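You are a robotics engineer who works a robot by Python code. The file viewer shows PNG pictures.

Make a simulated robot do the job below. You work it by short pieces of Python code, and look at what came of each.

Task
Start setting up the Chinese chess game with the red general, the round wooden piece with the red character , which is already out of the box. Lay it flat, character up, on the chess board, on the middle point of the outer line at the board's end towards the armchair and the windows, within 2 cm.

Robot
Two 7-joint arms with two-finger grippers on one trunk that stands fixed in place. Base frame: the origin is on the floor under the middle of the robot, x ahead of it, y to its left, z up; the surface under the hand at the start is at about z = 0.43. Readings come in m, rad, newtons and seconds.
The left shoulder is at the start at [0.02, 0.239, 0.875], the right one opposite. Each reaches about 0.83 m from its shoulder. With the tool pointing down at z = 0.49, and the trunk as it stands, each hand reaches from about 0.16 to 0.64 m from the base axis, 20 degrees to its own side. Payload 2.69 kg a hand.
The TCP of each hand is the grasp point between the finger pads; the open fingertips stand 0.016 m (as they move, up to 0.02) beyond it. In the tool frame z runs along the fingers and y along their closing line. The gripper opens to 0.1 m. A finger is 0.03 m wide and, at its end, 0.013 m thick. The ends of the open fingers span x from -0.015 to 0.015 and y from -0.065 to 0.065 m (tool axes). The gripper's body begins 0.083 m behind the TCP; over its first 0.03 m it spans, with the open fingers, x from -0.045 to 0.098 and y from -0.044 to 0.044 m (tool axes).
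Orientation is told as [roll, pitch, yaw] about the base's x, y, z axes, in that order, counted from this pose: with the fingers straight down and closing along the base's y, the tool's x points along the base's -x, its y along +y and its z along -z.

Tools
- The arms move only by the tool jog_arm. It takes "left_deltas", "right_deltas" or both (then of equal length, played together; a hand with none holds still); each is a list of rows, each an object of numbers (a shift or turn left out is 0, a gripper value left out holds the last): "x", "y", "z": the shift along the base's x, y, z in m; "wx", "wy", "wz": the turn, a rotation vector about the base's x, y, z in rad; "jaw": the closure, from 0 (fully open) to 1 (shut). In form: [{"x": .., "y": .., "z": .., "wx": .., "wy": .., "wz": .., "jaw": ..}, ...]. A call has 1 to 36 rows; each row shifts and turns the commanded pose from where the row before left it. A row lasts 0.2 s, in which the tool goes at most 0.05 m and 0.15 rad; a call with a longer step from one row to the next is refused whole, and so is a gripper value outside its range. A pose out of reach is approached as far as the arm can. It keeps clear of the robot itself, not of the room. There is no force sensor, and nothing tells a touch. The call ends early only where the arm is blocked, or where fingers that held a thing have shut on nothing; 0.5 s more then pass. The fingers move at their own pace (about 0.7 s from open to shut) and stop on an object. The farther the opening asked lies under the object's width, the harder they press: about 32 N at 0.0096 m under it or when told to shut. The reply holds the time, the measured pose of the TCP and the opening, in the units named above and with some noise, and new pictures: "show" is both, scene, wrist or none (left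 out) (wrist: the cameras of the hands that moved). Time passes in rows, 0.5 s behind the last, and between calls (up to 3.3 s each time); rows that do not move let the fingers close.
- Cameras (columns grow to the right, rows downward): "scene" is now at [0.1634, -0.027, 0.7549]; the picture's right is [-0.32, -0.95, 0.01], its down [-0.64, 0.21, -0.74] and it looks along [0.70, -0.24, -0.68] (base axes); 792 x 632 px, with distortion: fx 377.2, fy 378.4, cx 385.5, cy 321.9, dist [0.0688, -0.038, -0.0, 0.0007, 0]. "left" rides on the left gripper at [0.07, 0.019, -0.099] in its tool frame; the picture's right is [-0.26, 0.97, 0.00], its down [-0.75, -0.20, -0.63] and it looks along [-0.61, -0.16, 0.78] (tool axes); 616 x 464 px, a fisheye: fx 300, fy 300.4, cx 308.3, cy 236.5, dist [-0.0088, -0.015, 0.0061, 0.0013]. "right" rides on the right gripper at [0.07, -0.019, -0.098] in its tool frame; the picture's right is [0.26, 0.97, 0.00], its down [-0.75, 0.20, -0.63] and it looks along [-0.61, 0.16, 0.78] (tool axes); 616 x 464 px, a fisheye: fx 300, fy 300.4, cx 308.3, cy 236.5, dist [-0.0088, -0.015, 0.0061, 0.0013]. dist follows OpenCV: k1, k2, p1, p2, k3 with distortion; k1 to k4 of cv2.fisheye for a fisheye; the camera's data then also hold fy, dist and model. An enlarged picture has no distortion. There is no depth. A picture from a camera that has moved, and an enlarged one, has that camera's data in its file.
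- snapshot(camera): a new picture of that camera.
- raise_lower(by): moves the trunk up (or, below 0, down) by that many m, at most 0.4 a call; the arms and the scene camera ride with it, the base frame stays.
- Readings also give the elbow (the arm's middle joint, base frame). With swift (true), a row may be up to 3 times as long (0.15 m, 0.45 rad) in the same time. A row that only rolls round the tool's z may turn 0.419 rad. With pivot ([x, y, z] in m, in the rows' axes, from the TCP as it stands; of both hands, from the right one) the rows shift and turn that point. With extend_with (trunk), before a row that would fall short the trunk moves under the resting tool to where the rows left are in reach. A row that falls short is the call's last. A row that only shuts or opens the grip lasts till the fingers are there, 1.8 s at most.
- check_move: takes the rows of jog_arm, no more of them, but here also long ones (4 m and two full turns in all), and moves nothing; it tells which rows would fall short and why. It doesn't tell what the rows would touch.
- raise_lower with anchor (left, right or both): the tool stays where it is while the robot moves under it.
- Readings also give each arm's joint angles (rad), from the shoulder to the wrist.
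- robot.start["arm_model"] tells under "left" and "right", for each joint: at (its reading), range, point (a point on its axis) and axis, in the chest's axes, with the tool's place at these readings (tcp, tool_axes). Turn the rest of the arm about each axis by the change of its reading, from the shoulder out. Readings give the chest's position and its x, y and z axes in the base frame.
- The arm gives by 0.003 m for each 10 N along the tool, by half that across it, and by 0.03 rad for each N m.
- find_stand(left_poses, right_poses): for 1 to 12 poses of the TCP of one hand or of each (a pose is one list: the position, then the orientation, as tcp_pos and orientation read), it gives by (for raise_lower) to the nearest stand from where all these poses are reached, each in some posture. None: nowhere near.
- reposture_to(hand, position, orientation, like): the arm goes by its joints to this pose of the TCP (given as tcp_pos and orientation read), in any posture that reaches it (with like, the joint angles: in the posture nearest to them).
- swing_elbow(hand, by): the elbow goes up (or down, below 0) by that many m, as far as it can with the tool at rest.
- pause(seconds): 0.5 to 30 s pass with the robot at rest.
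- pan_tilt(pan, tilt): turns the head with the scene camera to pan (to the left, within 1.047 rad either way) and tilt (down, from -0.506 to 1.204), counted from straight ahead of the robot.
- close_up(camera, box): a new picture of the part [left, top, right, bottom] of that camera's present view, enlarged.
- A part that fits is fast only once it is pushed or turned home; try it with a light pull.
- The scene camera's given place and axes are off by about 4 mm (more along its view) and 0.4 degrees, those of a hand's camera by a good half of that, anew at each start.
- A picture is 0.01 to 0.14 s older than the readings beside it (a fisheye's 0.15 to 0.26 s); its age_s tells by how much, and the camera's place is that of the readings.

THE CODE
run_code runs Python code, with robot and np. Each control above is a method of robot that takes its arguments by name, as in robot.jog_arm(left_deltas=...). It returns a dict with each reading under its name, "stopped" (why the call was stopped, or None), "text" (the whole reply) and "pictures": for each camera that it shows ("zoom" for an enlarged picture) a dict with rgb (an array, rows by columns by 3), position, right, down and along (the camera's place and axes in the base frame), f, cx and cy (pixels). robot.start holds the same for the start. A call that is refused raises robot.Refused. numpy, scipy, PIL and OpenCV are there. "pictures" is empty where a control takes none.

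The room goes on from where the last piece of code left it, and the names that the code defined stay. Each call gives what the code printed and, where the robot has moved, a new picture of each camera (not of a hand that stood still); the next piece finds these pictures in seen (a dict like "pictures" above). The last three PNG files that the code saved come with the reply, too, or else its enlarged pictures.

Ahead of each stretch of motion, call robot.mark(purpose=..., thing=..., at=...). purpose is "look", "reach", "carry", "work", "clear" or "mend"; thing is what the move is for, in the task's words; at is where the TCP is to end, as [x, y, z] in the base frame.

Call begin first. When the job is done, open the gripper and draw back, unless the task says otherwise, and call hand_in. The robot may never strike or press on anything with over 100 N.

Request:
begin()

```text
The code runs in /workdir/runs/start0.
clock: 0.0
left_tcp_pos: [0.3451, 0.3133, 0.7258]
left_orientation: [-0.001, 0.002, 0.0]
left_grip_width: 0.0999
left_joint angles: [2.819, 0.073, -0.225, 2.241, 0.016, -0.555, -0.251]
left_elbow: [0.1489, 0.2681, 1.1707]
right_tcp_pos: [0.431, 0.0085, 0.6305]
right_orientation: [0.001, 0.001, 0.0]
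right_grip_width: 0.0999
right_joint angles: [1.873, 0.131, 1.105, 1.63, 1.854, 1.143, -1.77]
right_elbow: [0.3312, -0.2535, 0.9558]
trunk travel left (down, up): [-0.102, 0.588]
chest position: [0.014, 0.0, 0.875]
chest axes: [[0.9999, 0.0, -0.0173], [0.0, 1.0, 0.0], [0.0173, 0.0, 0.9999]]
head pan, tilt: [-0.325, 0.728]
at 0 s; pictures: scene, right, left
```

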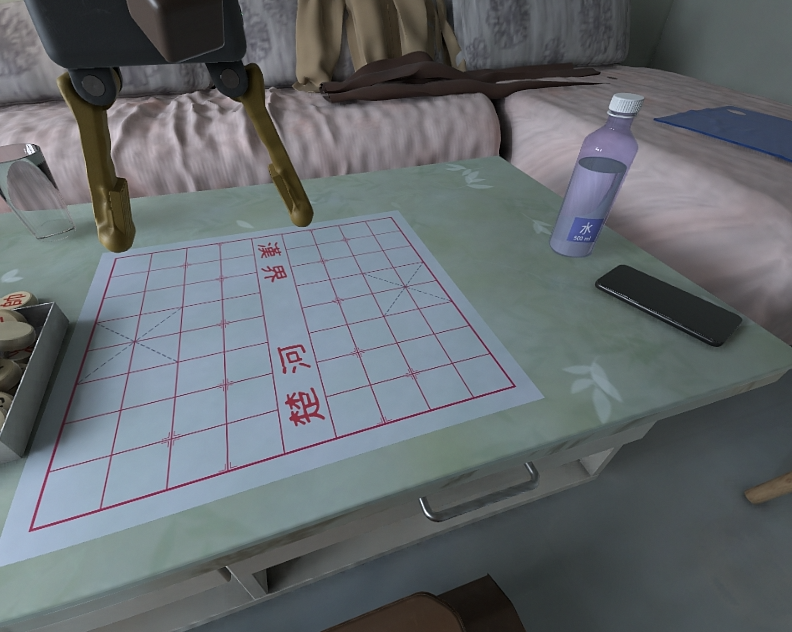

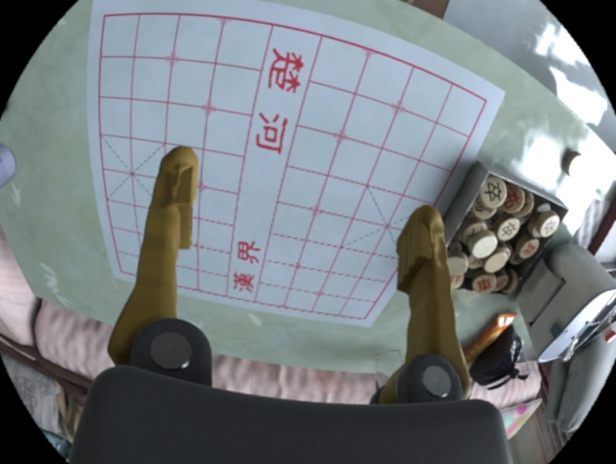

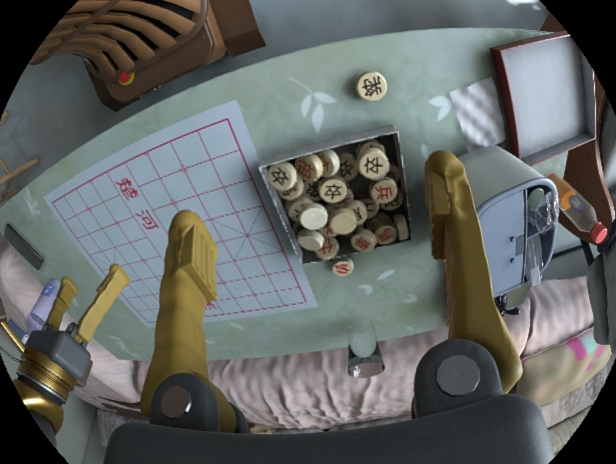

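```python
print(robot.start.keys())
for k,p in robot.start['pictures'].items():
    print(k,{a:b for a,b in p.items() if a!='rgb'})
r=robot.close_up(camera='left',box=[310,235,380,295])
r=robot.close_up(camera='left',box=[335,55,405,115])
r=robot.close_up(camera='scene',box=[0,260,100,340])
print(robot.start['arm_model'])
```

```text
dict_keys(['stopped', 'text', 'clock', 'left_tcp_pos', 'left_orientation', 'left_grip_width', 'left_joint angles', 'left_elbow', 'right_tcp_pos', 'right_orientation', 'right_grip_width', 'right_joint angles', 'right_elbow', 'trunk travel left (down, up)', 'chest position', 'chest axes', 'head pan, tilt', 'pictures', 'arm_model'])
scene {'position': array([ 0.1634, -0.027 ,  0.7549]), 'right': array([-0.3194, -0.9476,  0.0055]), 'down': array([-0.6434,  0.2126, -0.7354]), 'along': array([ 0.6957, -0.2385, -0.6776]), 'f': 377.2, 'cx': 385.5, 'cy': 321.9, 'fy': 378.4, 'dist': array([ 0.0688, -0.038 , -0.    ,  0.0007,  0.    ]), 'model': 'radial', 'age_s': 0.022}
right {'position': array([ 0.3593, -0.0097,  0.7301]), 'right': array([-0.2592,  0.9658,  0.0017]), 'down': array([0.7519, 0.2007, 0.628 ]), 'along': array([ 0.6063,  0.164 , -0.7782]), 'f': 300.0, 'cx': 308.3, 'cy': 236.5, 'fy': 300.4, 'dist': array([-0.0088, -0.015 ,  0.0061,  0.0013]), 'model': 'fisheye', 'age_s': 0.243}
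left {'position': array([0.2751, 0.3319, 0.8226]), 'right': array([ 0.259 ,  0.9659, -0.0019]), 'down': array([ 0.7514, -0.2003,  0.6288]), 'along': array([ 0.6069, -0.1643, -0.7776]), 'f': 300.0, 'cx': 308.3, 'cy': 236.5, 'fy': 300.4, 'dist': array([-0.0088, -0.015 ,  0.0061,  0.0013]), 'model': 'fisheye', 'age_s': 0.226}
{'left': {'at': [2.81818, 0.0733, -0.22585, 2.24048, 0.01571, -0.55432, -0.25063], 'range': [[-1.15192, 2.96706], [-0.40143, 2.56563], [-2.56563, 2.56563], [0.03491, 2.51327], [-2.86234, 2.86234], [-2.00713, 2.00713], [-3.00197, 3.00197]], 'point': [[0.0049, 0.1698, 0.0005], [0.0049, 0.2388, 0.0005], [0.034, 0.2459, 0.0925], [0.1291, 0.269, 0.2979], [0.2043, 0.2871, 0.235], [0.3132, 0.3134, 0.0665], [0.3151, 0.3133, 0.0115]], 'axis': [[0.0, -1.0, 0.0], [-0.9535, 0.0, 0.3013], [-0.3005, -0.0732, -0.951], [-0.235, 0.972, -0.0006], [-0.5382, -0.1296, 0.8328], [0.2478, -0.9688, 0.0093], [-0.0335, 0.001, 0.9994]], 'slides': [False, False, False, False, False, False, False], 'tcp': [0.3201, 0.3132, -0.1384], 'tool_axes': [[-0.9994, 0.0, -0.0335], [0.0, 1.0, -0.001], [0.0335, -0.001, -0.9994]]}, 'right': {'at': [1.87204, 0.1302, 1.10497, 1.63101, 1.85424, 1.14302, -1.77011], 'range': [[-1.15192, 2.96706], [-0.40143, 2.56563], [-2.56563, 2.56563], [0.03491, 2.51327], [-2.86234, 2.86234], [-2.00713, 2.00713], [-3.00197, 3.00197]], 'point': [[0.0049, -0.1698, 0.0005], [0.0049, -0.2388, 0.0005], [0.096, -0.2514, 0.0305], [0.3159, -0.2545, 0.089], [0.3626, -0.1718, 0.0586], [0.4018, 0.0088, -0.024], [0.4036, 0.0088, -0.079]], 'axis': [[0.0, -1.0, 0.0], [0.3131, 0.0, -0.9497], [0.9417, -0.1298, 0.3105], [-0.2244, 0.4453, 0.8668], [0.1937, 0.8921, -0.4082], [-0.9797, 0.1978, -0.0326], [0.0334, 0.0005, -0.9994]], 'slides': [False, False, False, False, False, False, False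], 'tcp': [0.4086, 0.0089, -0.2289], 'tool_axes': [[-0.9994, -0.0002, -0.0334], [-0.0002, 1.0, 0.0005], [0.0334, 0.0005, -0.9994]]}}
at 0 s; pictures: 002_zoom.png, 003_zoom.png, 004_zoom.png
```

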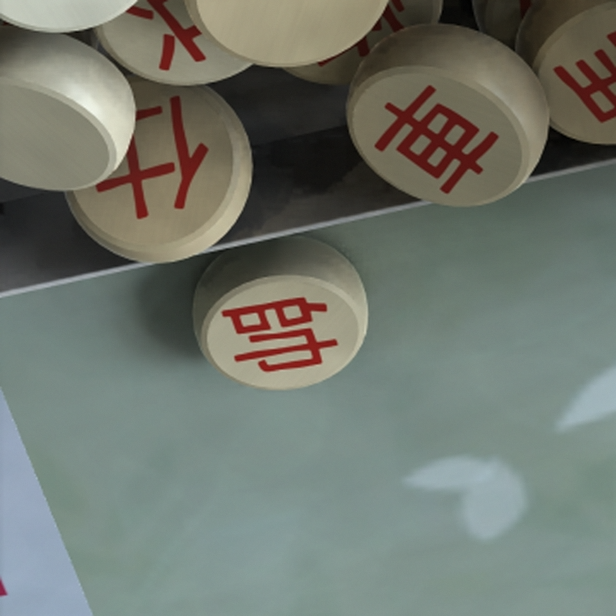

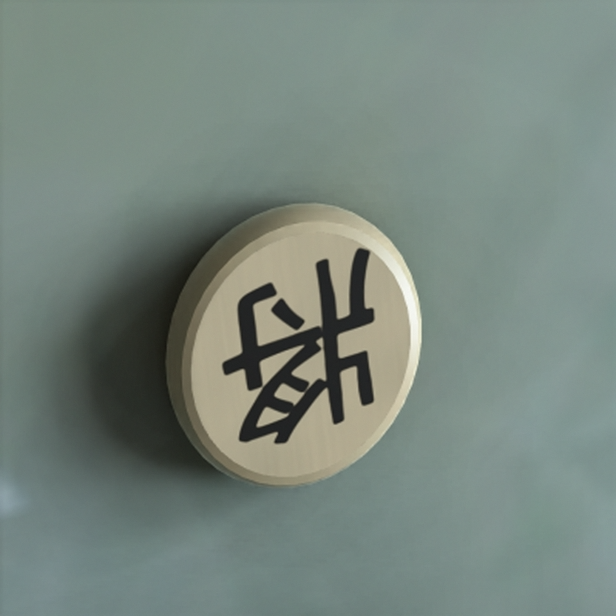

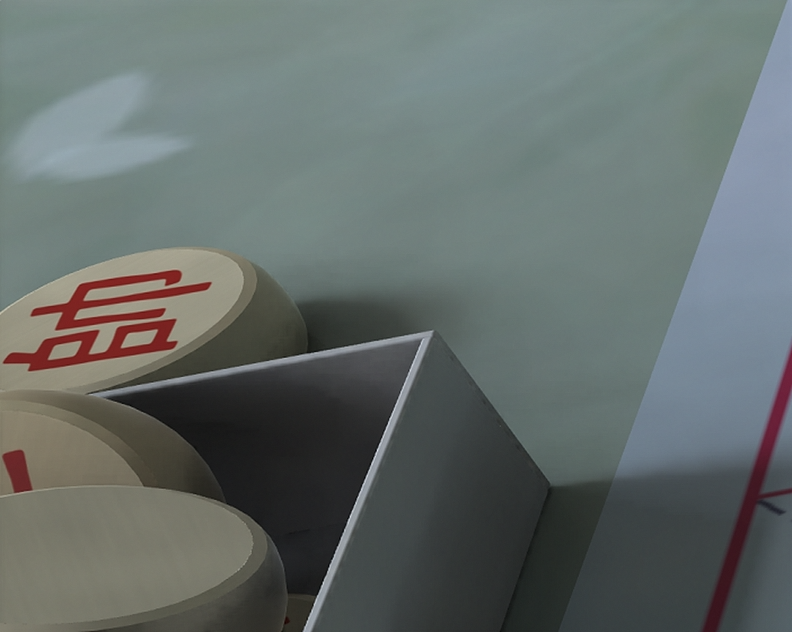

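```python
from PIL import Image
S0=robot.start['pictures']
robot.mark(purpose='look',thing='red general, armchair and windows',at=[0.3451,0.3133,0.7258])
r=robot.pan_tilt(pan=0.75,tilt=0.5)
S1=r['pictures']['scene']
print(r['text'])
```

```text
clock: 1.7
left_tcp_pos: [0.3454, 0.3139, 0.7237]
left_orientation: [-0.001, 0.002, 0.0]
left_grip_width: 0.0999
left_joint angles: [2.815, 0.073, -0.225, 2.239, 0.016, -0.553, -0.25]
left_elbow: [0.1513, 0.2682, 1.1673]
right_tcp_pos: [0.4312, 0.008, 0.6306]
right_orientation: [0.001, 0.001, 0.0]
right_grip_width: 0.0999
right_joint angles: [1.873, 0.131, 1.105, 1.63, 1.855, 1.143, -1.773]
right_elbow: [0.3325, -0.2573, 0.9599]
trunk travel left (down, up): [-0.102, 0.588]
chest position: [0.014, 0.0, 0.875]
chest axes: [[0.9999, 0.0, -0.0173], [0.0, 1.0, 0.0], [0.0173, 0.0, 0.9999]]
head pan, tilt: [0.698, 0.501]
cut short: leg 1
at 2 s; pictures: scene
```

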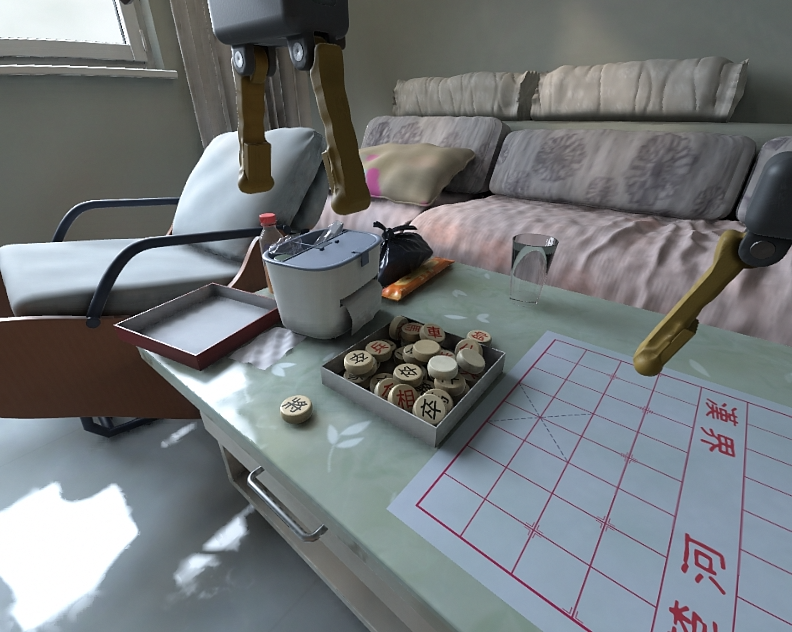

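```python
import cv2
def ray(p,u,v):
    K=np.array([[p['f'],0,p['cx']],[0,p.get('fy',p['f']),p['cy']],[0,0,1.]])
    pt=np.array([[[u,v]]],float)
    m=p.get('model')
    if m=='fisheye': x,y=cv2.fisheye.undistortPoints(pt,K,np.array(p['dist'],float))[0,0]
    elif m=='radial': x,y=cv2.undistortPointsIter(pt,K,np.array(p['dist'],float),None,None,(3,100,1e-10))[0,0]
    else: x,y=(u-K[0,2])/K[0,0],(v-K[1,2])/K[1,1]
    d=x*np.array(p['right'])+y*np.array(p['down'])+np.array(p['along'])
    return np.array(p['position']),d/np.linalg.norm(d)
def onz(p,u,v,z):
    o,d=ray(p,u,v); return o+d*(z-o[2])/d[2]
def tri(obs):
    A=np.zeros((3,3));b=np.zeros(3);R=[ray(*o) for o in obs]
    for o,d in R:
        M=np.eye(3)-np.outer(d,d);A+=M;b+=M@o
    x=np.linalg.solve(A,b)
    return x,[np.linalg.norm(np.cross(x-o,d)) for o,d in R]
def proj(p,X):
    X=np.atleast_2d(X).astype(float)-p['position']
    c=X@np.array([p['right'],p['down'],p['along']]).T
    K=np.array([[p['f'],0,p['cx']],[0,p.get('fy',p['f']),p['cy']],[0,0,1.]])
    m=p.get('model')
    if m=='fisheye': return cv2.fisheye.projectPoints(c[:,None,:],np.zeros(3),np.zeros(3),K,np.array(p['dist'],float))[0][:,0]
    return cv2.projectPoints(c,np.zeros(3),np.zeros(3),K,np.array(p['dist'],float) if m=='radial' else None)[0][:,0]
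np.set_printoptions(precision=4,suppress=True)
def zoom(c,b):
    p=robot.close_up(camera=c,box=b)['pictures']['zoom']; print({a:b for a,b in p.items() if a!='rgb'}); return p
Z1=zoom('scene',[440,300,540,380])
Z2=zoom('scene',[460,365,580,461])
Z3=zoom('left',[285,205,405,295])
```

```text
{'position': array([0.1539, 0.0593, 0.7752]), 'right': array([ 0.6431, -0.7657, -0.0111]), 'down': array([-0.3827, -0.3089, -0.8707]), 'along': array([ 0.6633,  0.5642, -0.4917]), 'f': 2998.5, 'cx': -427.2, 'cy': 173.2, 'age_s': 0.041}
{'position': array([0.1539, 0.0593, 0.7752]), 'right': array([ 0.6431, -0.7657, -0.0111]), 'down': array([-0.3827, -0.3089, -0.8707]), 'along': array([ 0.6633,  0.5642, -0.4917]), 'f': 2514.5, 'cx': -487.1, 'cy': -281.9, 'age_s': 0.041}
{'position': array([0.2754, 0.3315, 0.8218]), 'right': array([ 0.2577,  0.9662, -0.0022]), 'down': array([ 0.7517, -0.1991,  0.6286]), 'along': array([ 0.607 , -0.1636, -0.7777]), 'f': 1474.6, 'cx': 115.8, 'cy': 237.3, 'age_s': 0.213}
at 2 s; pictures: 007_zoom.png, 008_zoom.png, 009_zoom.png
```

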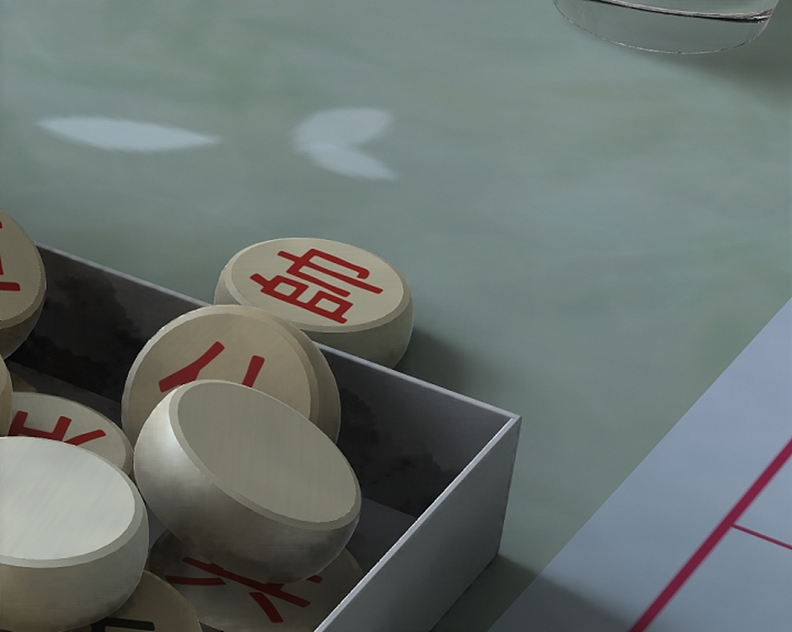

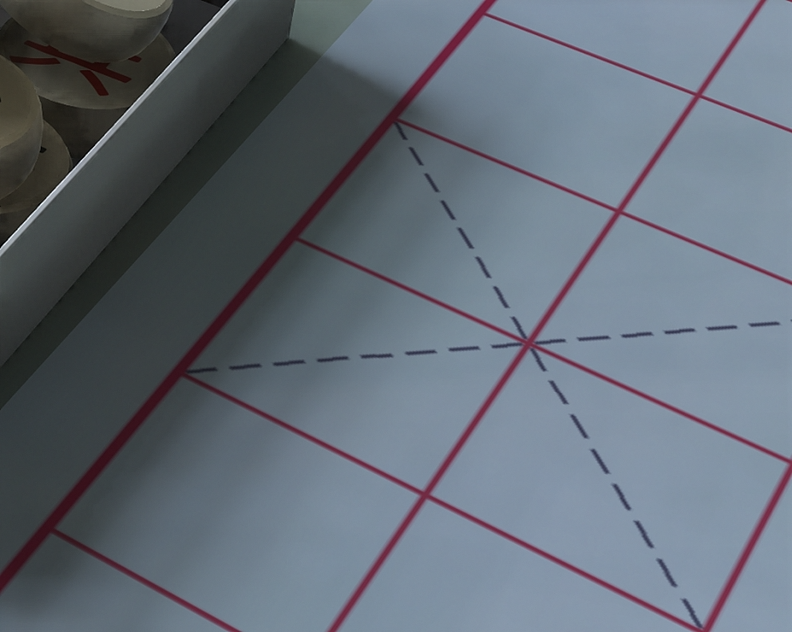

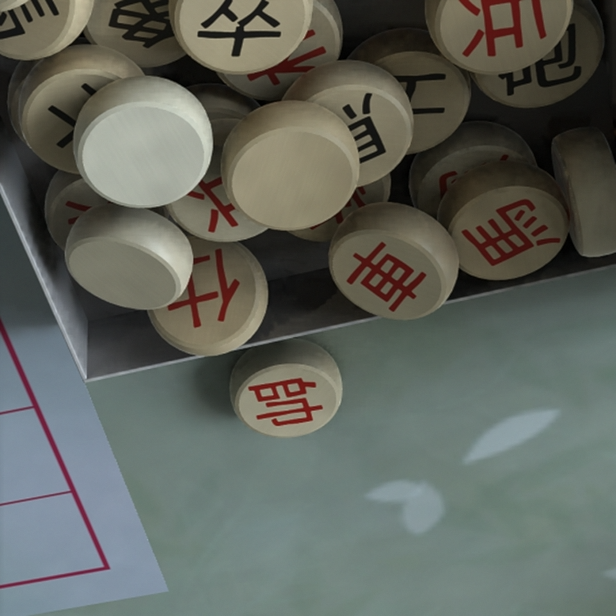

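```python
print('piece top',tri([(Z1,315,283),(Z3,286,400)]))
print('box corner far right top',tri([(Z1,519,417),(Z3,86,380)]))
print('leaf tip',tri([(Z1,220,140),(Z3,464,463)]))
print('leaf tip2',tri([(Z1,37,122),(Z3,560,410)]))
print('line pt',tri([(Z1,731,524),(Z3,35,407)]))
for z in (0.425,0.43,0.435):
    print(z,'goal',onz(Z2,294,238,z),onz(S0['scene'],87,350,z),'palace',onz(Z2,529,344,z),onz(S0['scene'],135,341,z),onz(S0['right'],388,226,z),onz(S0['left'],247,236,z))
Z4=zoom('left',[225,190,325,270])
Z5=zoom('right',[355,175,475,275])
Z6=zoom('scene',[310,280,550,470])
```

```text
piece top (array([0.6658, 0.2907, 0.4399]), [np.float64(0.001919233706494328), np.float64(0.001919233706494514)])
box corner far right top (array([0.6219, 0.2271, 0.456 ]), [np.float64(0.0018293483378008565), np.float64(0.0018293483378008743)])
leaf tip (array([0.7348, 0.3506, 0.424 ]), [np.float64(0.0020340767930882384), np.float64(0.002034076793088197)])
leaf tip2 (array([0.7143, 0.3895, 0.4243]), [np.float64(0.0022625802553319454), np.float64(0.0022625802553318543)])
line pt (array([0.6599, 0.1957, 0.4246]), [np.float64(0.0014761820725452473), np.float64(0.0014761820725452094)])
0.425 goal [0.5605 0.1954 0.425 ] [0.5653 0.2009 0.425 ] palace [0.5606 0.1467 0.425 ] [0.5642 0.1516 0.425 ] [0.5533 0.1504 0.425 ] [0.5571 0.1458 0.425 ]
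0.43 goal [0.5547 0.1935 0.43  ] [0.5592 0.1974 0.43  ] palace [0.5548 0.1454 0.43  ] [0.5581 0.1488 0.43  ] [0.5501 0.1478 0.43  ] [0.5535 0.1482 0.43  ]
0.435 goal [0.5489 0.1916 0.435 ] [0.5531 0.194  0.435 ] palace [0.549  0.1442 0.435 ] [0.552  0.1461 0.435 ] [0.5469 0.1451 0.435 ] [0.55   0.1505 0.435 ]
{'position': array([0.2754, 0.3315, 0.8218]), 'right': array([ 0.2577,  0.9662, -0.0022]), 'down': array([ 0.7517, -0.1991,  0.6286]), 'along': array([ 0.607 , -0.1636, -0.7777]), 'f': 1790.6, 'cx': 515.0, 'cy': 348.2, 'age_s': 0.213}
{'position': array([ 0.3595, -0.0102,  0.7303]), 'right': array([-0.2594,  0.9658,  0.0021]), 'down': array([0.7527, 0.2008, 0.627 ]), 'along': array([ 0.6052,  0.1641, -0.779 ]), 'f': 1288.6, 'cx': -202.2, 'cy': 365.4, 'age_s': 0.229}
{'position': array([0.1539, 0.0593, 0.7752]), 'right': array([ 0.6431, -0.7657, -0.0111]), 'down': array([-0.3827, -0.3089, -0.8707]), 'along': array([ 0.6633,  0.5642, -0.4917]), 'f': 1257.1, 'cx': 250.8, 'cy': 142.0, 'age_s': 0.041}
at 2 s; pictures: 010_zoom.png, 011_zoom.png, 012_zoom.png
```

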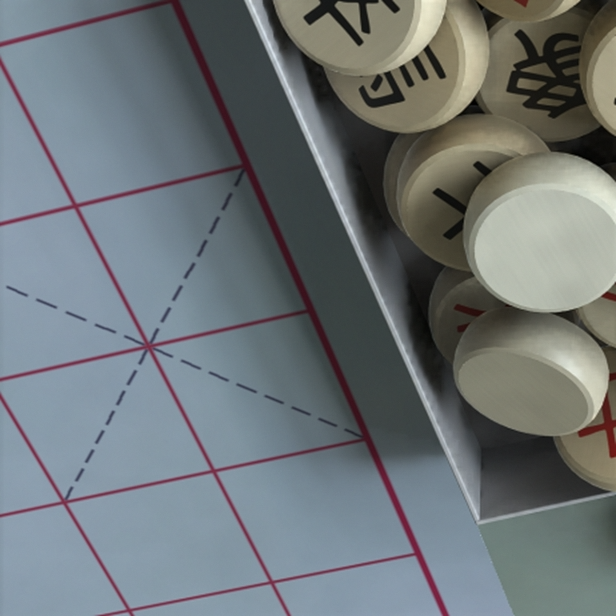

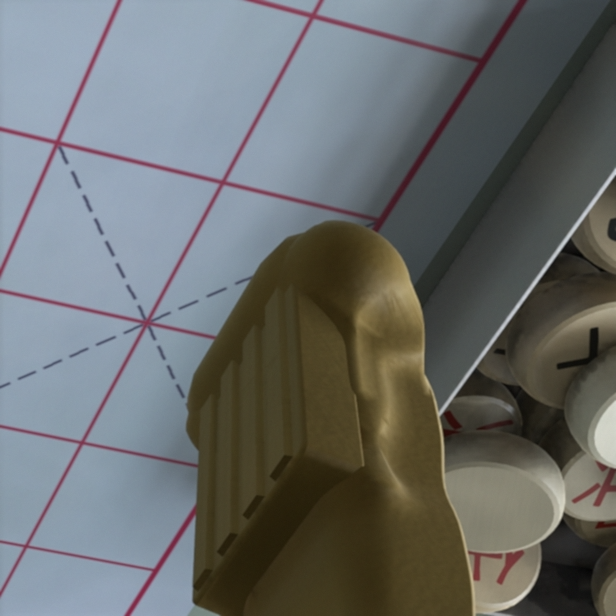

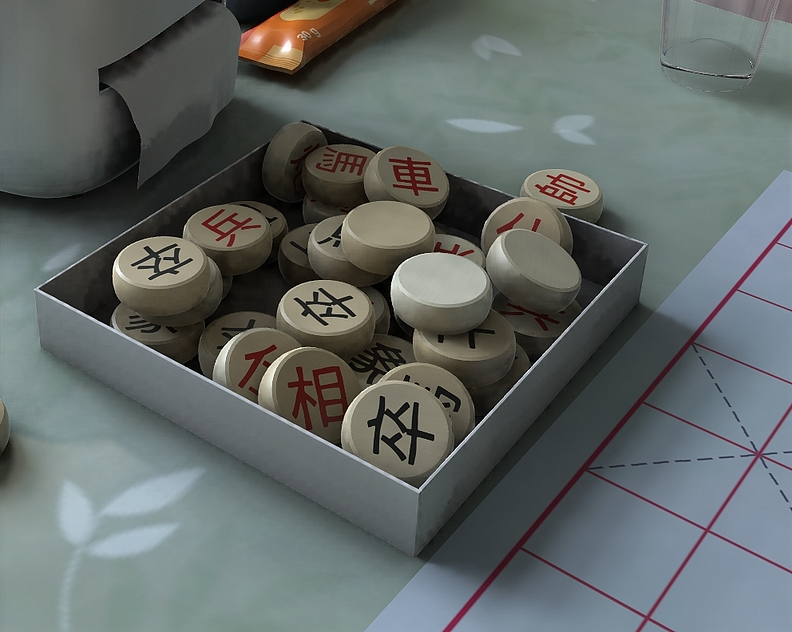

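```python
print('palace',tri([(Z2,529,344),(Z4,149,346),(Z5,147,323),(S0['scene'],135,341)]))
print('palace hands',tri([(Z4,149,346),(Z5,147,323)]))
print('pt hands',tri([(Z4,77,206),(Z5,222,181)]),tri([(Z4,77,206),(Z5,222,181),(Z2,426,495)]))
print('pt hands',tri([(Z4,213,471),(Z5,83,442)]),tri([(Z4,213,471),(Z5,83,442),(Z2,619,211)]))
print('pt hands',tri([(Z4,416,554),(Z5,155,570)]))
print('goal',tri([(Z2,294,238),(Z4,310,311)]))
for z in (0.425,0.43):
    print(z,'goal',onz(Z4,310,311,z),onz(Z4,244,167,z),onz(Z4,367,439,z))
    print(' piece top',onz(Z3,286,400,z+.018),onz(Z1,315,283,z+.018),'side',onz(Z3,230,390,z+.009),onz(Z3,342,385,z+.009))
    print(' box top',[onz(Z6,*q,z+.034) for q in [(36,289),(419,490),(648,244),(302,121)]])
    print(' box bottom',[onz(Z6,*q,z) for q in [(41,348),(416,557),(639,303)]])
    print(' box left cam', onz(Z3,86,380,z+.034),onz(Z3,616,263,z+.034),onz(Z4,245,0,z+.034))
    print(' glass',onz(Z6,707,72,z), onz(Z6,660,72,z),onz(Z6,753,76,z))
print(tri([(S1,534,240),(S0['left'],366,367)]))
for pitch in (0,-0.2,-0.35,-0.5):
  print(pitch,robot.check_move(left_deltas=[dict(x=.66-.3454,y=.29-.3139,z=.52-.7237,wy=pitch),dict(z=-.075)])['text'])
```

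```text
palace (array([0.5543, 0.1477, 0.43  ]), [np.float64(0.0023060660189074184), np.float64(0.0019173637834971383), np.float64(0.00261026285517887), np.float64(0.0024304554488574852)])
palace hands (array([0.5542, 0.149 , 0.4277]), [np.float64(0.0012589052952097777), np.float64(0.0012589052952097627)])
pt hands (array([0.5048, 0.1485, 0.4274]), [np.float64(0.001345537783925713), np.float64(0.0013455377839258129)]) (array([0.5052, 0.1474, 0.4282]), [np.float64(0.0014485542734006623), np.float64(0.0021261821089273948), np.float64(0.0022667092854580127)])
pt hands (array([0.6033, 0.1494, 0.4279]), [np.float64(0.0016115216612765273), np.float64(0.001611521661276625)]) (array([0.6038, 0.148 , 0.4286]), [np.float64(0.0016190295114556779), np.float64(0.0026710696232041583), np.float64(0.002870299997122615)])
pt hands (array([0.6532, 0.1976, 0.4271]), [np.float64(0.0015803999892101148), np.float64(0.001580399989210052)])
goal (array([0.5583, 0.1954, 0.4256]), [np.float64(0.0011318231007182752), np.float64(0.0011318231007184012)])
0.425 goal [0.5574 0.1959 0.425 ] [0.5075 0.1948 0.425 ] [0.6074 0.1966 0.425 ]
 piece top [0.6601 0.2919 0.443 ] [0.6642 0.2886 0.443 ] side [0.6589 0.272  0.434 ] [0.6669 0.3123 0.434 ]
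 box top [array([0.4258, 0.4115, 0.459 ]), array([0.431 , 0.2213, 0.459 ]), array([0.6207, 0.2254, 0.459 ]), array([0.6146, 0.4156, 0.459 ])]
 box bottom [array([0.427 , 0.4144, 0.425 ]), array([0.4327, 0.2215, 0.425 ]), array([0.6232, 0.2257, 0.425 ])]
 box left cam [0.6168 0.2291 0.459 ] [0.6098 0.4075 0.459 ] [0.4456 0.2224 0.459 ]
 glass [0.8727 0.297  0.425 ] [0.8545 0.3196 0.425 ] [0.885  0.2727 0.425 ]
0.43 goal [0.5539 0.1976 0.43  ] [0.5046 0.1965 0.43  ] [0.6032 0.1983 0.43  ]
 piece top [0.655  0.2924 0.448 ] [0.6565 0.2852 0.448 ] side [0.6539 0.2728 0.439 ] [0.6618 0.3126 0.439 ]
 box top [array([0.4215, 0.4059, 0.464 ]), array([0.4266, 0.2188, 0.464 ]), array([0.6134, 0.2228, 0.464 ]), array([0.6073, 0.41  , 0.464 ])]
 box bottom [array([0.4231, 0.4093, 0.43  ]), array([0.4287, 0.2192, 0.43  ]), array([0.6165, 0.2233, 0.43  ])]
 box left cam [0.6121 0.2305 0.464 ] [0.6052 0.4064 0.464 ] [0.4432 0.2239 0.464 ]
 glass [0.8624 0.2936 0.43  ] [0.8445 0.3159 0.43  ] [0.8745 0.2697 0.43  ]
(array([0.8593, 0.2975, 0.5508]), [np.float64(0.004872771918087028), np.float64(0.00487277191808698)])
0 left hand would fall short: row 1, 2 (row 1: the arm is stretched; short by 0.037 m and 0.0 rad; no clear posture reaches the last pose from here; with extend_with the robot looks for a place from which the rows are in reach)
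-0.2 left hand would fall short: row 2 (row 2: the arm is stretched; short by 0.055 m and 0.0 rad; the last pose is in reach with the trunk moved by -0.1 m; with extend_with the robot looks for a place from which the rows are in reach)
-0.35 every row is in reach
-0.5 every row is in reach
at 2 s; pictures: scene
```

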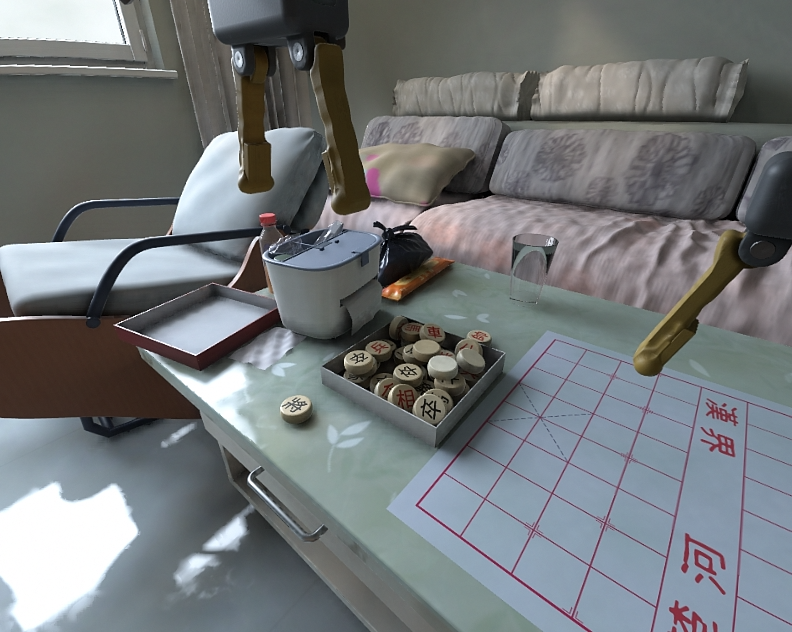

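```python
for n,a,b in [('white',(441,279),(141,157)),('beige',(388,225),(290,180)),('grey',(535,259),(123,269)),('che',(411,174),(387,277)),('ma',(339,161),(505,233)),('shi',(518,228),(203,293))]:
    print(n,tri([(Z6,*a),(Z3,*b)]))
for pitch in (0,-0.05,-0.1,-0.15,-0.2,-0.25,-0.3):
    try:
        r=robot.find_stand(left_poses=[[.659,.292,.444,0,pitch,0],[.655,.292,.52,0,pitch,0]])
        print(pitch,r['text'])
        for yaw in (1.57,-1.57):
            r=robot.find_stand(left_poses=[[.556,.196,.444,0,pitch,yaw],[.556,.196,.52,0,pitch,yaw]])
            print('   ',yaw,r['text'])
    except Exception as e: print(e)
```

```text
white (array([0.5217, 0.2724, 0.4729]), [np.float64(0.001106544484748393), np.float64(0.001106544484748473)])
beige (array([0.542 , 0.3127, 0.4721]), [np.float64(0.001339018515152186), np.float64(0.0013390185151521676)])
grey (array([0.5684, 0.2546, 0.4652]), [np.float64(0.001396718832673172), np.float64(0.0013967188326730016)])
che (array([0.5933, 0.3349, 0.4655]), [np.float64(0.001746885305177335), np.float64(0.0017468853051774188)])
ma (array([0.5885, 0.3735, 0.4609]), [np.float64(0.001490159318403722), np.float64(0.0014901593184037398)])
shi (array([0.5903, 0.2756, 0.4603]), [np.float64(0.002465674557567514), np.float64(0.00246567455756728)])
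0 by: None
    1.57 by: -0.1
    -1.57 by: -0.1
-0.05 by: None
    1.57 by: -0.1
    -1.57 by: -0.1
-0.1 by: None
    1.57 by: -0.1
    -1.57 by: -0.1
-0.15 by: None
    1.57 by: -0.1
    -1.57 by: -0.1
-0.2 by: None
    1.57 by: -0.1
    -1.57 by: -0.1
-0.25 by: None
    1.57 by: -0.1
    -1.57 by: -0.1
-0.3 by: None
    1.57 by: -0.1
    -1.57 by: -0.1
at 2 s; pictures: scene
```

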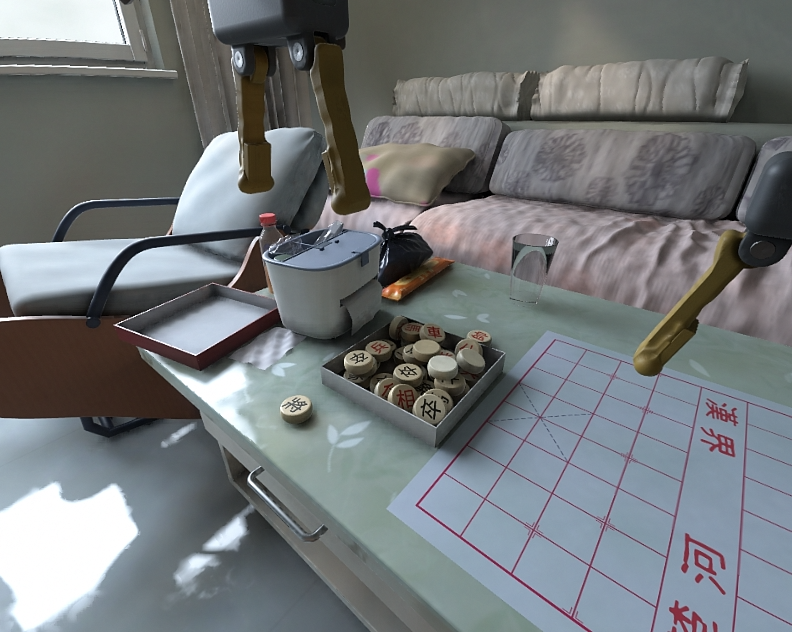

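```python
from scipy.spatial.transform import Rotation as Rot
from scipy.optimize import least_squares
AM=robot.start['arm_model']
R0=np.diag([-1.,1,-1])
def Rof(o): return Rot.from_euler('xyz',o).as_matrix()@R0
CA=np.array(robot.start['chest axes']).T
def fk(q,hand='left',dz=0):
    m=AM[hand];R=np.eye(3);t=np.zeros(3);pts=[]
    for i in range(7):
        p=np.array(m['point'][i]);pts.append(R@p+t)
        Ri=Rot.from_rotvec(np.array(m['axis'][i])*(q[i]-m['at'][i])).as_matrix()
        t=t+R@(p-Ri@p);R=R@Ri
    c=np.array(robot.start['chest position'])+[0,0,dz]
    return CA@(R@np.array(m['tcp'])+t)+c, CA@R@np.array(m['tool_axes']).T, np.array(pts)@CA.T+c
q0=np.array(robot.start['left_joint angles'])
print(fk(q0)); print(fk(robot.start['right_joint angles'],'right'))
def ik(p,o,qi,dz,hand='left'):
    rg=np.array(AM[hand]['range'])
    def f(q):
        P,R,_=fk(q,hand,dz)
        return np.r_[P-p,0.3*Rot.from_matrix(R@Rof(o).T).as_rotvec(),0.002*(q-qi)]
    s=least_squares(f,qi,bounds=(rg[:,0],rg[:,1]))
    return s.x,np.linalg.norm(s.fun[:6])
for dz in (0,-.05,-.1):
  for pitch in (-.2,-.25,-.3,-.35):
    q,e=ik(np.array([.659,.292,.446]),[0,pitch,0],q0,dz)
    print(dz,pitch,q.round(2),round(e,4))
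    for yaw in (1.5,-1.5):
        q2,e=ik(np.array([.556,.196,.446]),[0,pitch,yaw],q,dz); print('      ',yaw,q2.round(2),round(e,4))
for pitch in (-0.25,-0.28,-0.3,-0.32,-0.35):
  print(pitch,robot.check_move(left_deltas=[dict(x=.645-.3454,y=.292-.3139,z=.52-.7237,wy=pitch),dict(x=.014,z=-.075)])['text'])
```

```text
(array([0.3315, 0.3128, 0.7313]), array([[-0.9999,  0.001 ,  0.016 ],
       [ 0.001 ,  1.    , -0.0014],
       [-0.016 , -0.0014, -0.9999]]), array([[0.0189, 0.1698, 0.8754],
       [0.0189, 0.2388, 0.8754],
       [0.0495, 0.2459, 0.9669],
       [0.148 , 0.2689, 1.1708],
       [0.2222, 0.2869, 1.1066],
       [0.3282, 0.3131, 0.9363],
       [0.3291, 0.313 , 0.8812]]))
(array([0.4194, 0.0086, 0.6396]), array([[-0.9998,  0.0015,  0.0177],
       [ 0.0015,  1.    ,  0.0009],
       [-0.0177,  0.001 , -0.9998]]), array([[ 0.0189, -0.1698,  0.8754],
       [ 0.0189, -0.2388,  0.8754],
       [ 0.1105, -0.2515,  0.9039],
       [ 0.3313, -0.2548,  0.9588],
       [ 0.3777, -0.1721,  0.9277],
       [ 0.4158,  0.0085,  0.8446],
       [ 0.4168,  0.0085,  0.7896]]))
0 -0.2 [ 1.3   0.08 -0.08  0.2   0.14 -0.87 -0.11] 0.0181
       1.5 [ 1.53 -0.37 -0.52  0.87  0.45 -0.77  1.53] 0.0
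       -1.5 [ 1.58  0.16  0.36  0.93 -0.26 -0.69 -1.45] 0.0
0 -0.25 [ 1.29  0.08 -0.08  0.2   0.14 -0.83 -0.12] 0.0109
       1.5 [ 1.51 -0.39 -0.56  0.86  0.42 -0.79  1.58] 0.0
       -1.5 [ 1.57  0.2   0.4   0.93 -0.24 -0.69 -1.5 ] 0.0
0 -0.3 [ 1.29  0.08 -0.08  0.21  0.15 -0.77 -0.13] 0.0038
       1.5 [ 1.5  -0.4  -0.54  0.83  0.33 -0.8   1.66] 0.0001
       -1.5 [ 1.55  0.23  0.43  0.92 -0.21 -0.69 -1.56] 0.0
0 -0.35 [ 1.37  0.08 -0.06  0.41  0.16 -0.62 -0.16] 0.0003
       1.5 [ 1.49 -0.4  -0.52  0.81  0.21 -0.82  1.75] 0.0001
       -1.5 [ 1.54  0.26  0.46  0.91 -0.17 -0.7  -1.62] 0.0
-0.05 -0.2 [ 1.38  0.08 -0.09  0.21  0.14 -0.97 -0.11] 0.0042
       1.5 [ 1.69 -0.4  -0.47  1.03  0.47 -0.78  1.48] 0.0
       -1.5 [ 1.27 -0.    0.01  0.03  0.21 -1.32 -1.57] 0.0483
-0.05 -0.25 [ 1.48  0.07 -0.08  0.43  0.14 -0.8  -0.14] 0.0003
       1.5 [ 1.69 -0.4  -0.44  1.01  0.34 -0.78  1.57] 0.0
       -1.5 [ 1.72  0.23  0.39  1.07 -0.27 -0.7  -1.45] 0.0
-0.05 -0.3 [ 1.55  0.07 -0.07  0.6   0.14 -0.66 -0.16] 0.0002
       1.5 [ 1.68 -0.4  -0.41  1.    0.22 -0.78  1.67] 0.0001
       -1.5 [ 1.7   0.26  0.42  1.07 -0.24 -0.7  -1.5 ] 0.0
-0.05 -0.35 [ 1.6   0.08 -0.05  0.71  0.14 -0.54 -0.18] 0.0001
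       1.5 [ 1.68 -0.4  -0.38  0.98  0.11 -0.8   1.76] 0.0001
       -1.5 [ 1.69  0.29  0.45  1.06 -0.22 -0.7  -1.55] 0.0
-0.1 -0.2 [ 1.6   0.07 -0.09  0.51  0.13 -0.9  -0.13] 0.0002
       1.5 [ 1.83 -0.4  -0.4   1.13  0.41 -0.81  1.47] 0.0
       -1.5 [ 1.86  0.21  0.36  1.17 -0.31 -0.73 -1.37] 0.0
-0.1 -0.25 [ 1.67  0.07 -0.08  0.66  0.13 -0.76 -0.15] 0.0001
       1.5 [ 1.83 -0.4  -0.37  1.12  0.3  -0.8   1.56] 0.0
       -1.5 [ 1.85  0.25  0.38  1.17 -0.28 -0.73 -1.41] 0.0
-0.1 -0.3 [ 1.71  0.07 -0.07  0.77  0.13 -0.65 -0.16] 0.0001
       1.5 [ 1.83 -0.4  -0.34  1.1   0.18 -0.81  1.66] 0.0001
       -1.5 [ 1.84  0.28  0.41  1.17 -0.25 -0.73 -1.46] 0.0
-0.1 -0.35 [ 1.75  0.07 -0.06  0.86  0.13 -0.54 -0.18] 0.0001
       1.5 [ 1.83 -0.4  -0.3   1.09  0.07 -0.82  1.74] 0.0001
       -1.5 [ 1.82  0.32  0.44  1.17 -0.23 -0.73 -1.5 ] 0.0
-0.25 left hand would fall short: row 2 (row 2: the arm is stretched; short by 0.017 m and 0.0 rad; the last pose is in reach with the trunk moved by -0.05 m; with extend_with the robot looks for a place from which the rows are in reach)
-0.28 left hand would fall short: row 2 (row 2: the arm is stretched; short by 0.008 m and 0.0 rad; the last pose is in reach with the trunk moved by -0.05 m; with extend_with the robot looks for a place from which the rows are in reach)
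-0.3 every row is in reach
-0.32 every row is in reach
-0.35 every row is in reach
at 2 s; pictures: scene
```

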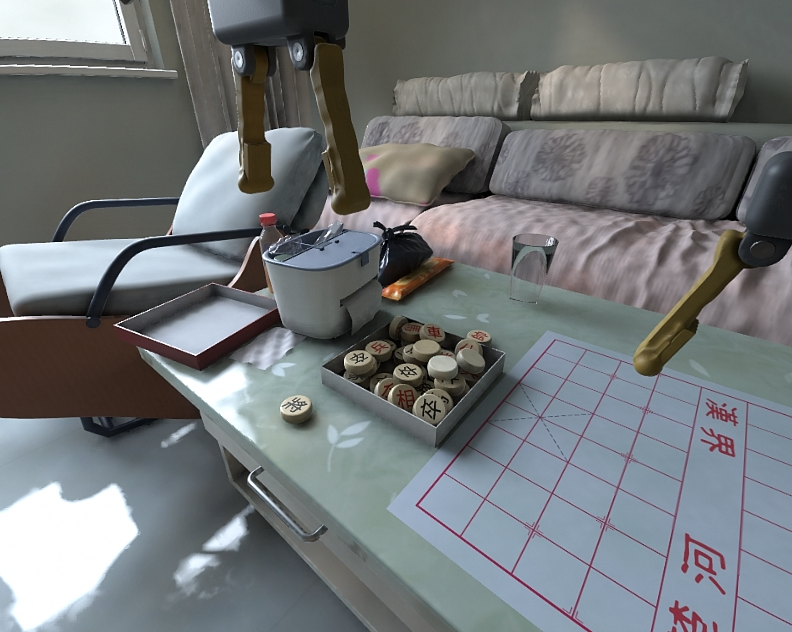

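```python
robot.mark(purpose='reach',thing='red general',at=[0.658,0.292,0.446])
r=robot.raise_lower(by=-0.08)
print(r['text'])
P=np.array(r['left_tcp_pos'])
for yaw in (1.5,-1.5):
    print(yaw,robot.check_move(left_deltas=[dict(x=.648-P[0],y=.292-P[1],z=.51-P[2],wy=-.25),dict(x=.01,z=-.066),dict(z=.075,x=-.01),dict(x=.556-.648,y=.196-.292,wz=yaw),dict(z=-.075)])['text'])
```

```text
clock: 3.3
left_tcp_pos: [0.3454, 0.3123, 0.6436]
left_orientation: [-0.001, 0.002, 0.0]
left_grip_width: 0.0999
left_joint angles: [2.815, 0.075, -0.223, 2.234, 0.012, -0.559, -0.244]
left_elbow: [0.1504, 0.2693, 1.0907]
right_tcp_pos: [0.4304, 0.0081, 0.5518]
right_orientation: [0.001, 0.001, 0.0]
right_grip_width: 0.0999
right_joint angles: [1.873, 0.131, 1.103, 1.627, 1.857, 1.143, -1.777]
right_elbow: [0.3336, -0.2559, 0.88]
trunk travel left (down, up): [-0.022, 0.668]
chest position: [0.0139, -0.0007, 0.7942]
chest axes: [[0.9998, 0.0, -0.0173], [0.0, 1.0, -0.0001], [0.0173, 0.0001, 0.9998]]
head pan, tilt: [0.698, 0.501]
1.5 every row is in reach
-1.5 every row is in reach
at 3 s; pictures: scene, right, left
```

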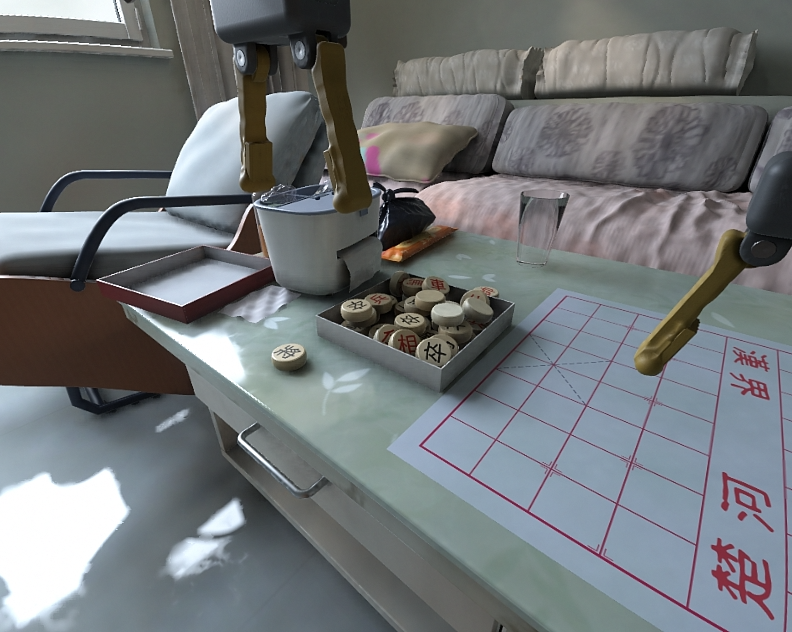

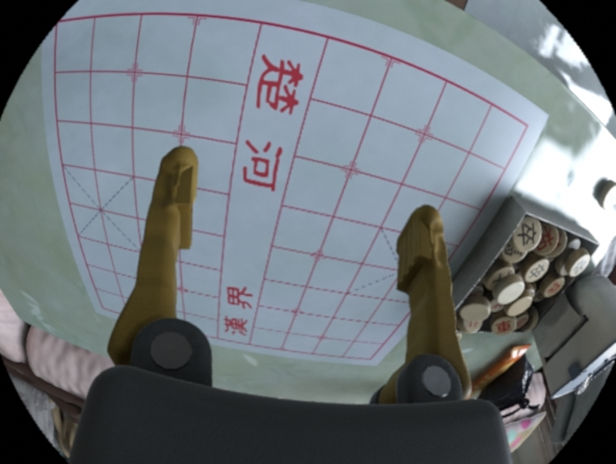

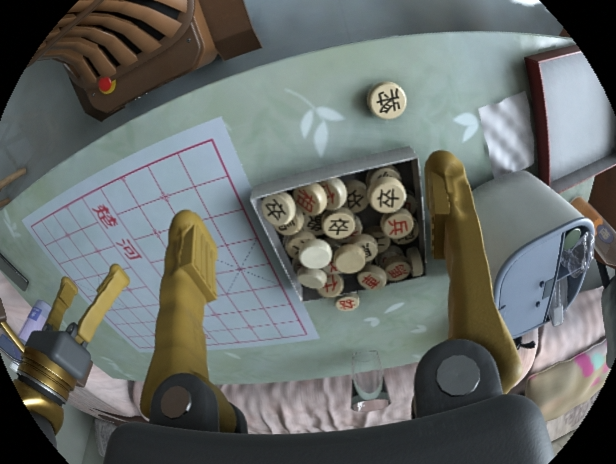

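```python
Z7=zoom('left',[300,260,400,340])
def bez(pts,t):
    pts=[np.array(p,float) for p in pts]
    while len(pts)>1: pts=[a*(1-t)+b*t for a,b in zip(pts[:-1],pts[1:])]
    return pts[0]
def rows_of(Ps,Rs,jaws=None):
    rows=[]
    for i in range(1,len(Ps)):
        d=Ps[i]-Ps[i-1];w=Rot.from_matrix(Rs[i]@Rs[i-1].T).as_rotvec()
        row=dict(zip(['x','y','z','wx','wy','wz'],map(float,np.r_[d,w])))
        if jaws is not None: row['jaw']=float(jaws[i])
        rows.append(row)
    return rows
ease=lambda t:t*t*(3-2*t)
n=13;s=ease(np.linspace(0,1,n+1))
o0=np.array(r['left_orientation']);o1=np.array([0,-.25,0])
Ps=[bez([P,[.47,.303,.62],[.63,.292,.59],[.652,.292,.495]],t) for t in s]
rows=rows_of(Ps,[Rof(o0+(o1-o0)*t) for t in s],0.36*s)
print([round(np.linalg.norm(b-a),3) for a,b in zip(Ps,Ps[1:])])
robot.mark(purpose='reach',thing='red general',at=[0.658,0.292,0.446])
r=robot.jog_arm(left_deltas=rows)
print(r['text'])
```

```text
{'position': array([0.2762, 0.3302, 0.7437]), 'right': array([ 0.2586,  0.9659, -0.0003]), 'down': array([ 0.7519, -0.2011,  0.6279]), 'along': array([ 0.6065, -0.1627, -0.7783]), 'f': 1714.9, 'cx': 49.6, 'cy': -78.3, 'age_s': 0.202}
[np.float64(0.006), np.float64(0.018), np.float64(0.028), np.float64(0.037), np.float64(0.042), np.float64(0.044), np.float64(0.043), np.float64(0.039), np.float64(0.033), np.float64(0.027), np.float64(0.02), np.float64(0.013), np.float64(0.005)]
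clock: 7.2
left_tcp_pos: [0.6502, 0.2929, 0.4955]
left_orientation: [-0.004, -0.247, 0.001]
left_grip_width: 0.0643
left_joint angles: [1.878, 0.08, -0.051, 0.965, 0.084, -0.651, -0.148]
left_elbow: [0.3349, 0.2655, 0.8618]
right_tcp_pos: [0.4303, 0.0082, 0.5513]
right_orientation: [0.001, 0.001, 0.0]
right_grip_width: 0.0999
right_joint angles: [1.871, 0.131, 1.103, 1.627, 1.857, 1.143, -1.775]
right_elbow: [0.3349, -0.2538, 0.8793]
left joints allow a turn about the tool's z of: [3.316, -3.491]
trunk travel left (down, up): [-0.022, 0.668]
chest position: [0.0139, -0.0007, 0.7941]
chest axes: [[0.9998, 0.0, -0.0173], [0.0, 1.0, 0.0], [0.0173, 0.0, 0.9998]]
head pan, tilt: [0.698, 0.501]
at 7 s; pictures: scene, left, 050_zoom.png
```

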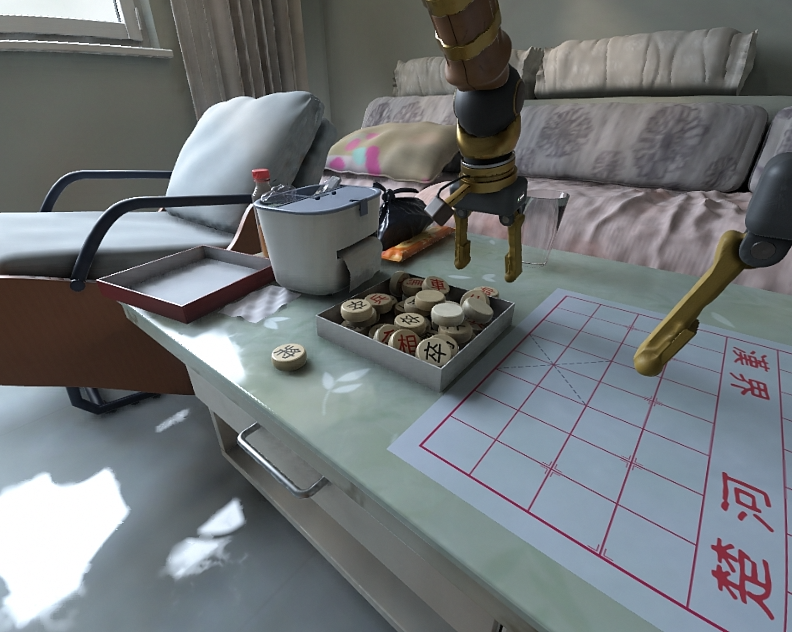

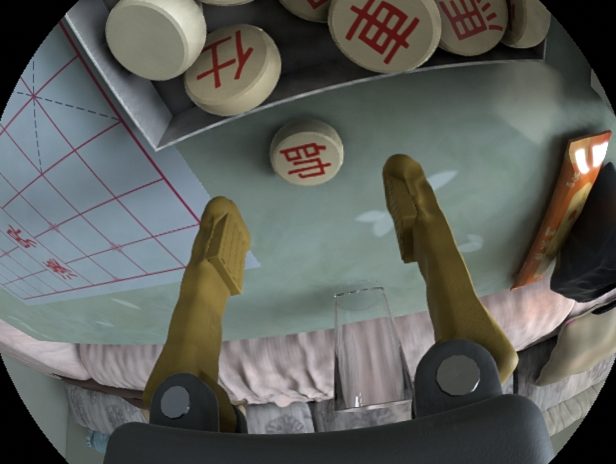

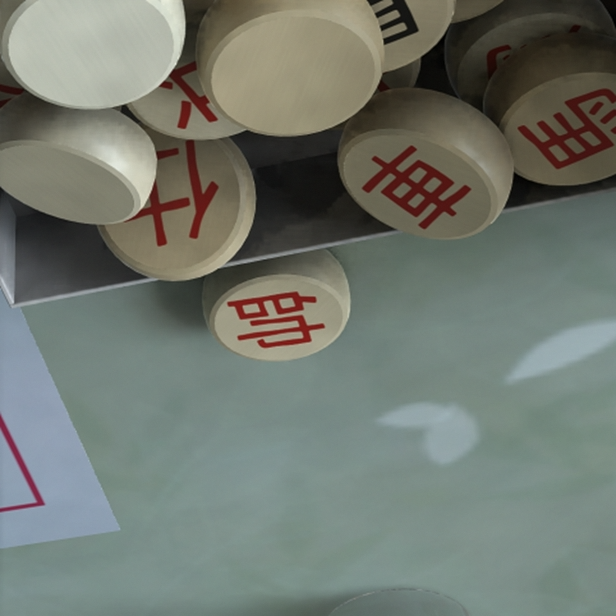

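```python
L2=seen['left'];S2=seen['scene']
Z8=zoom('left',[245,95,375,215])
Z9=zoom('left',[20,30,220,240])
Z10=zoom('scene',[400,170,560,330])
```

```text
{'position': array([0.557 , 0.3109, 0.5735]), 'right': array([0.2484, 0.9669, 0.0595]), 'down': array([ 0.5728, -0.1962,  0.7959]), 'along': array([ 0.7811, -0.1636, -0.6025]), 'f': 1287.4, 'cx': 299.5, 'cy': 689.2, 'age_s': 0.213}
{'position': array([0.557 , 0.3109, 0.5735]), 'right': array([0.2484, 0.9669, 0.0595]), 'down': array([ 0.5728, -0.1962,  0.7959]), 'along': array([ 0.7811, -0.1636, -0.6025]), 'f': 284.9, 'cx': 610.8, 'cy': 610.8, 'age_s': 0.213}
{'position': array([0.1526, 0.0592, 0.6953]), 'right': array([ 0.6432, -0.7656, -0.0111]), 'down': array([-0.3827, -0.3089, -0.8707]), 'along': array([ 0.6632,  0.5643, -0.4917]), 'f': 1509.5, 'cx': 22.8, 'cy': 599.9, 'age_s': 0.042}
at 7 s; pictures: 053_zoom.png, 054_zoom.png, 055_zoom.png
```

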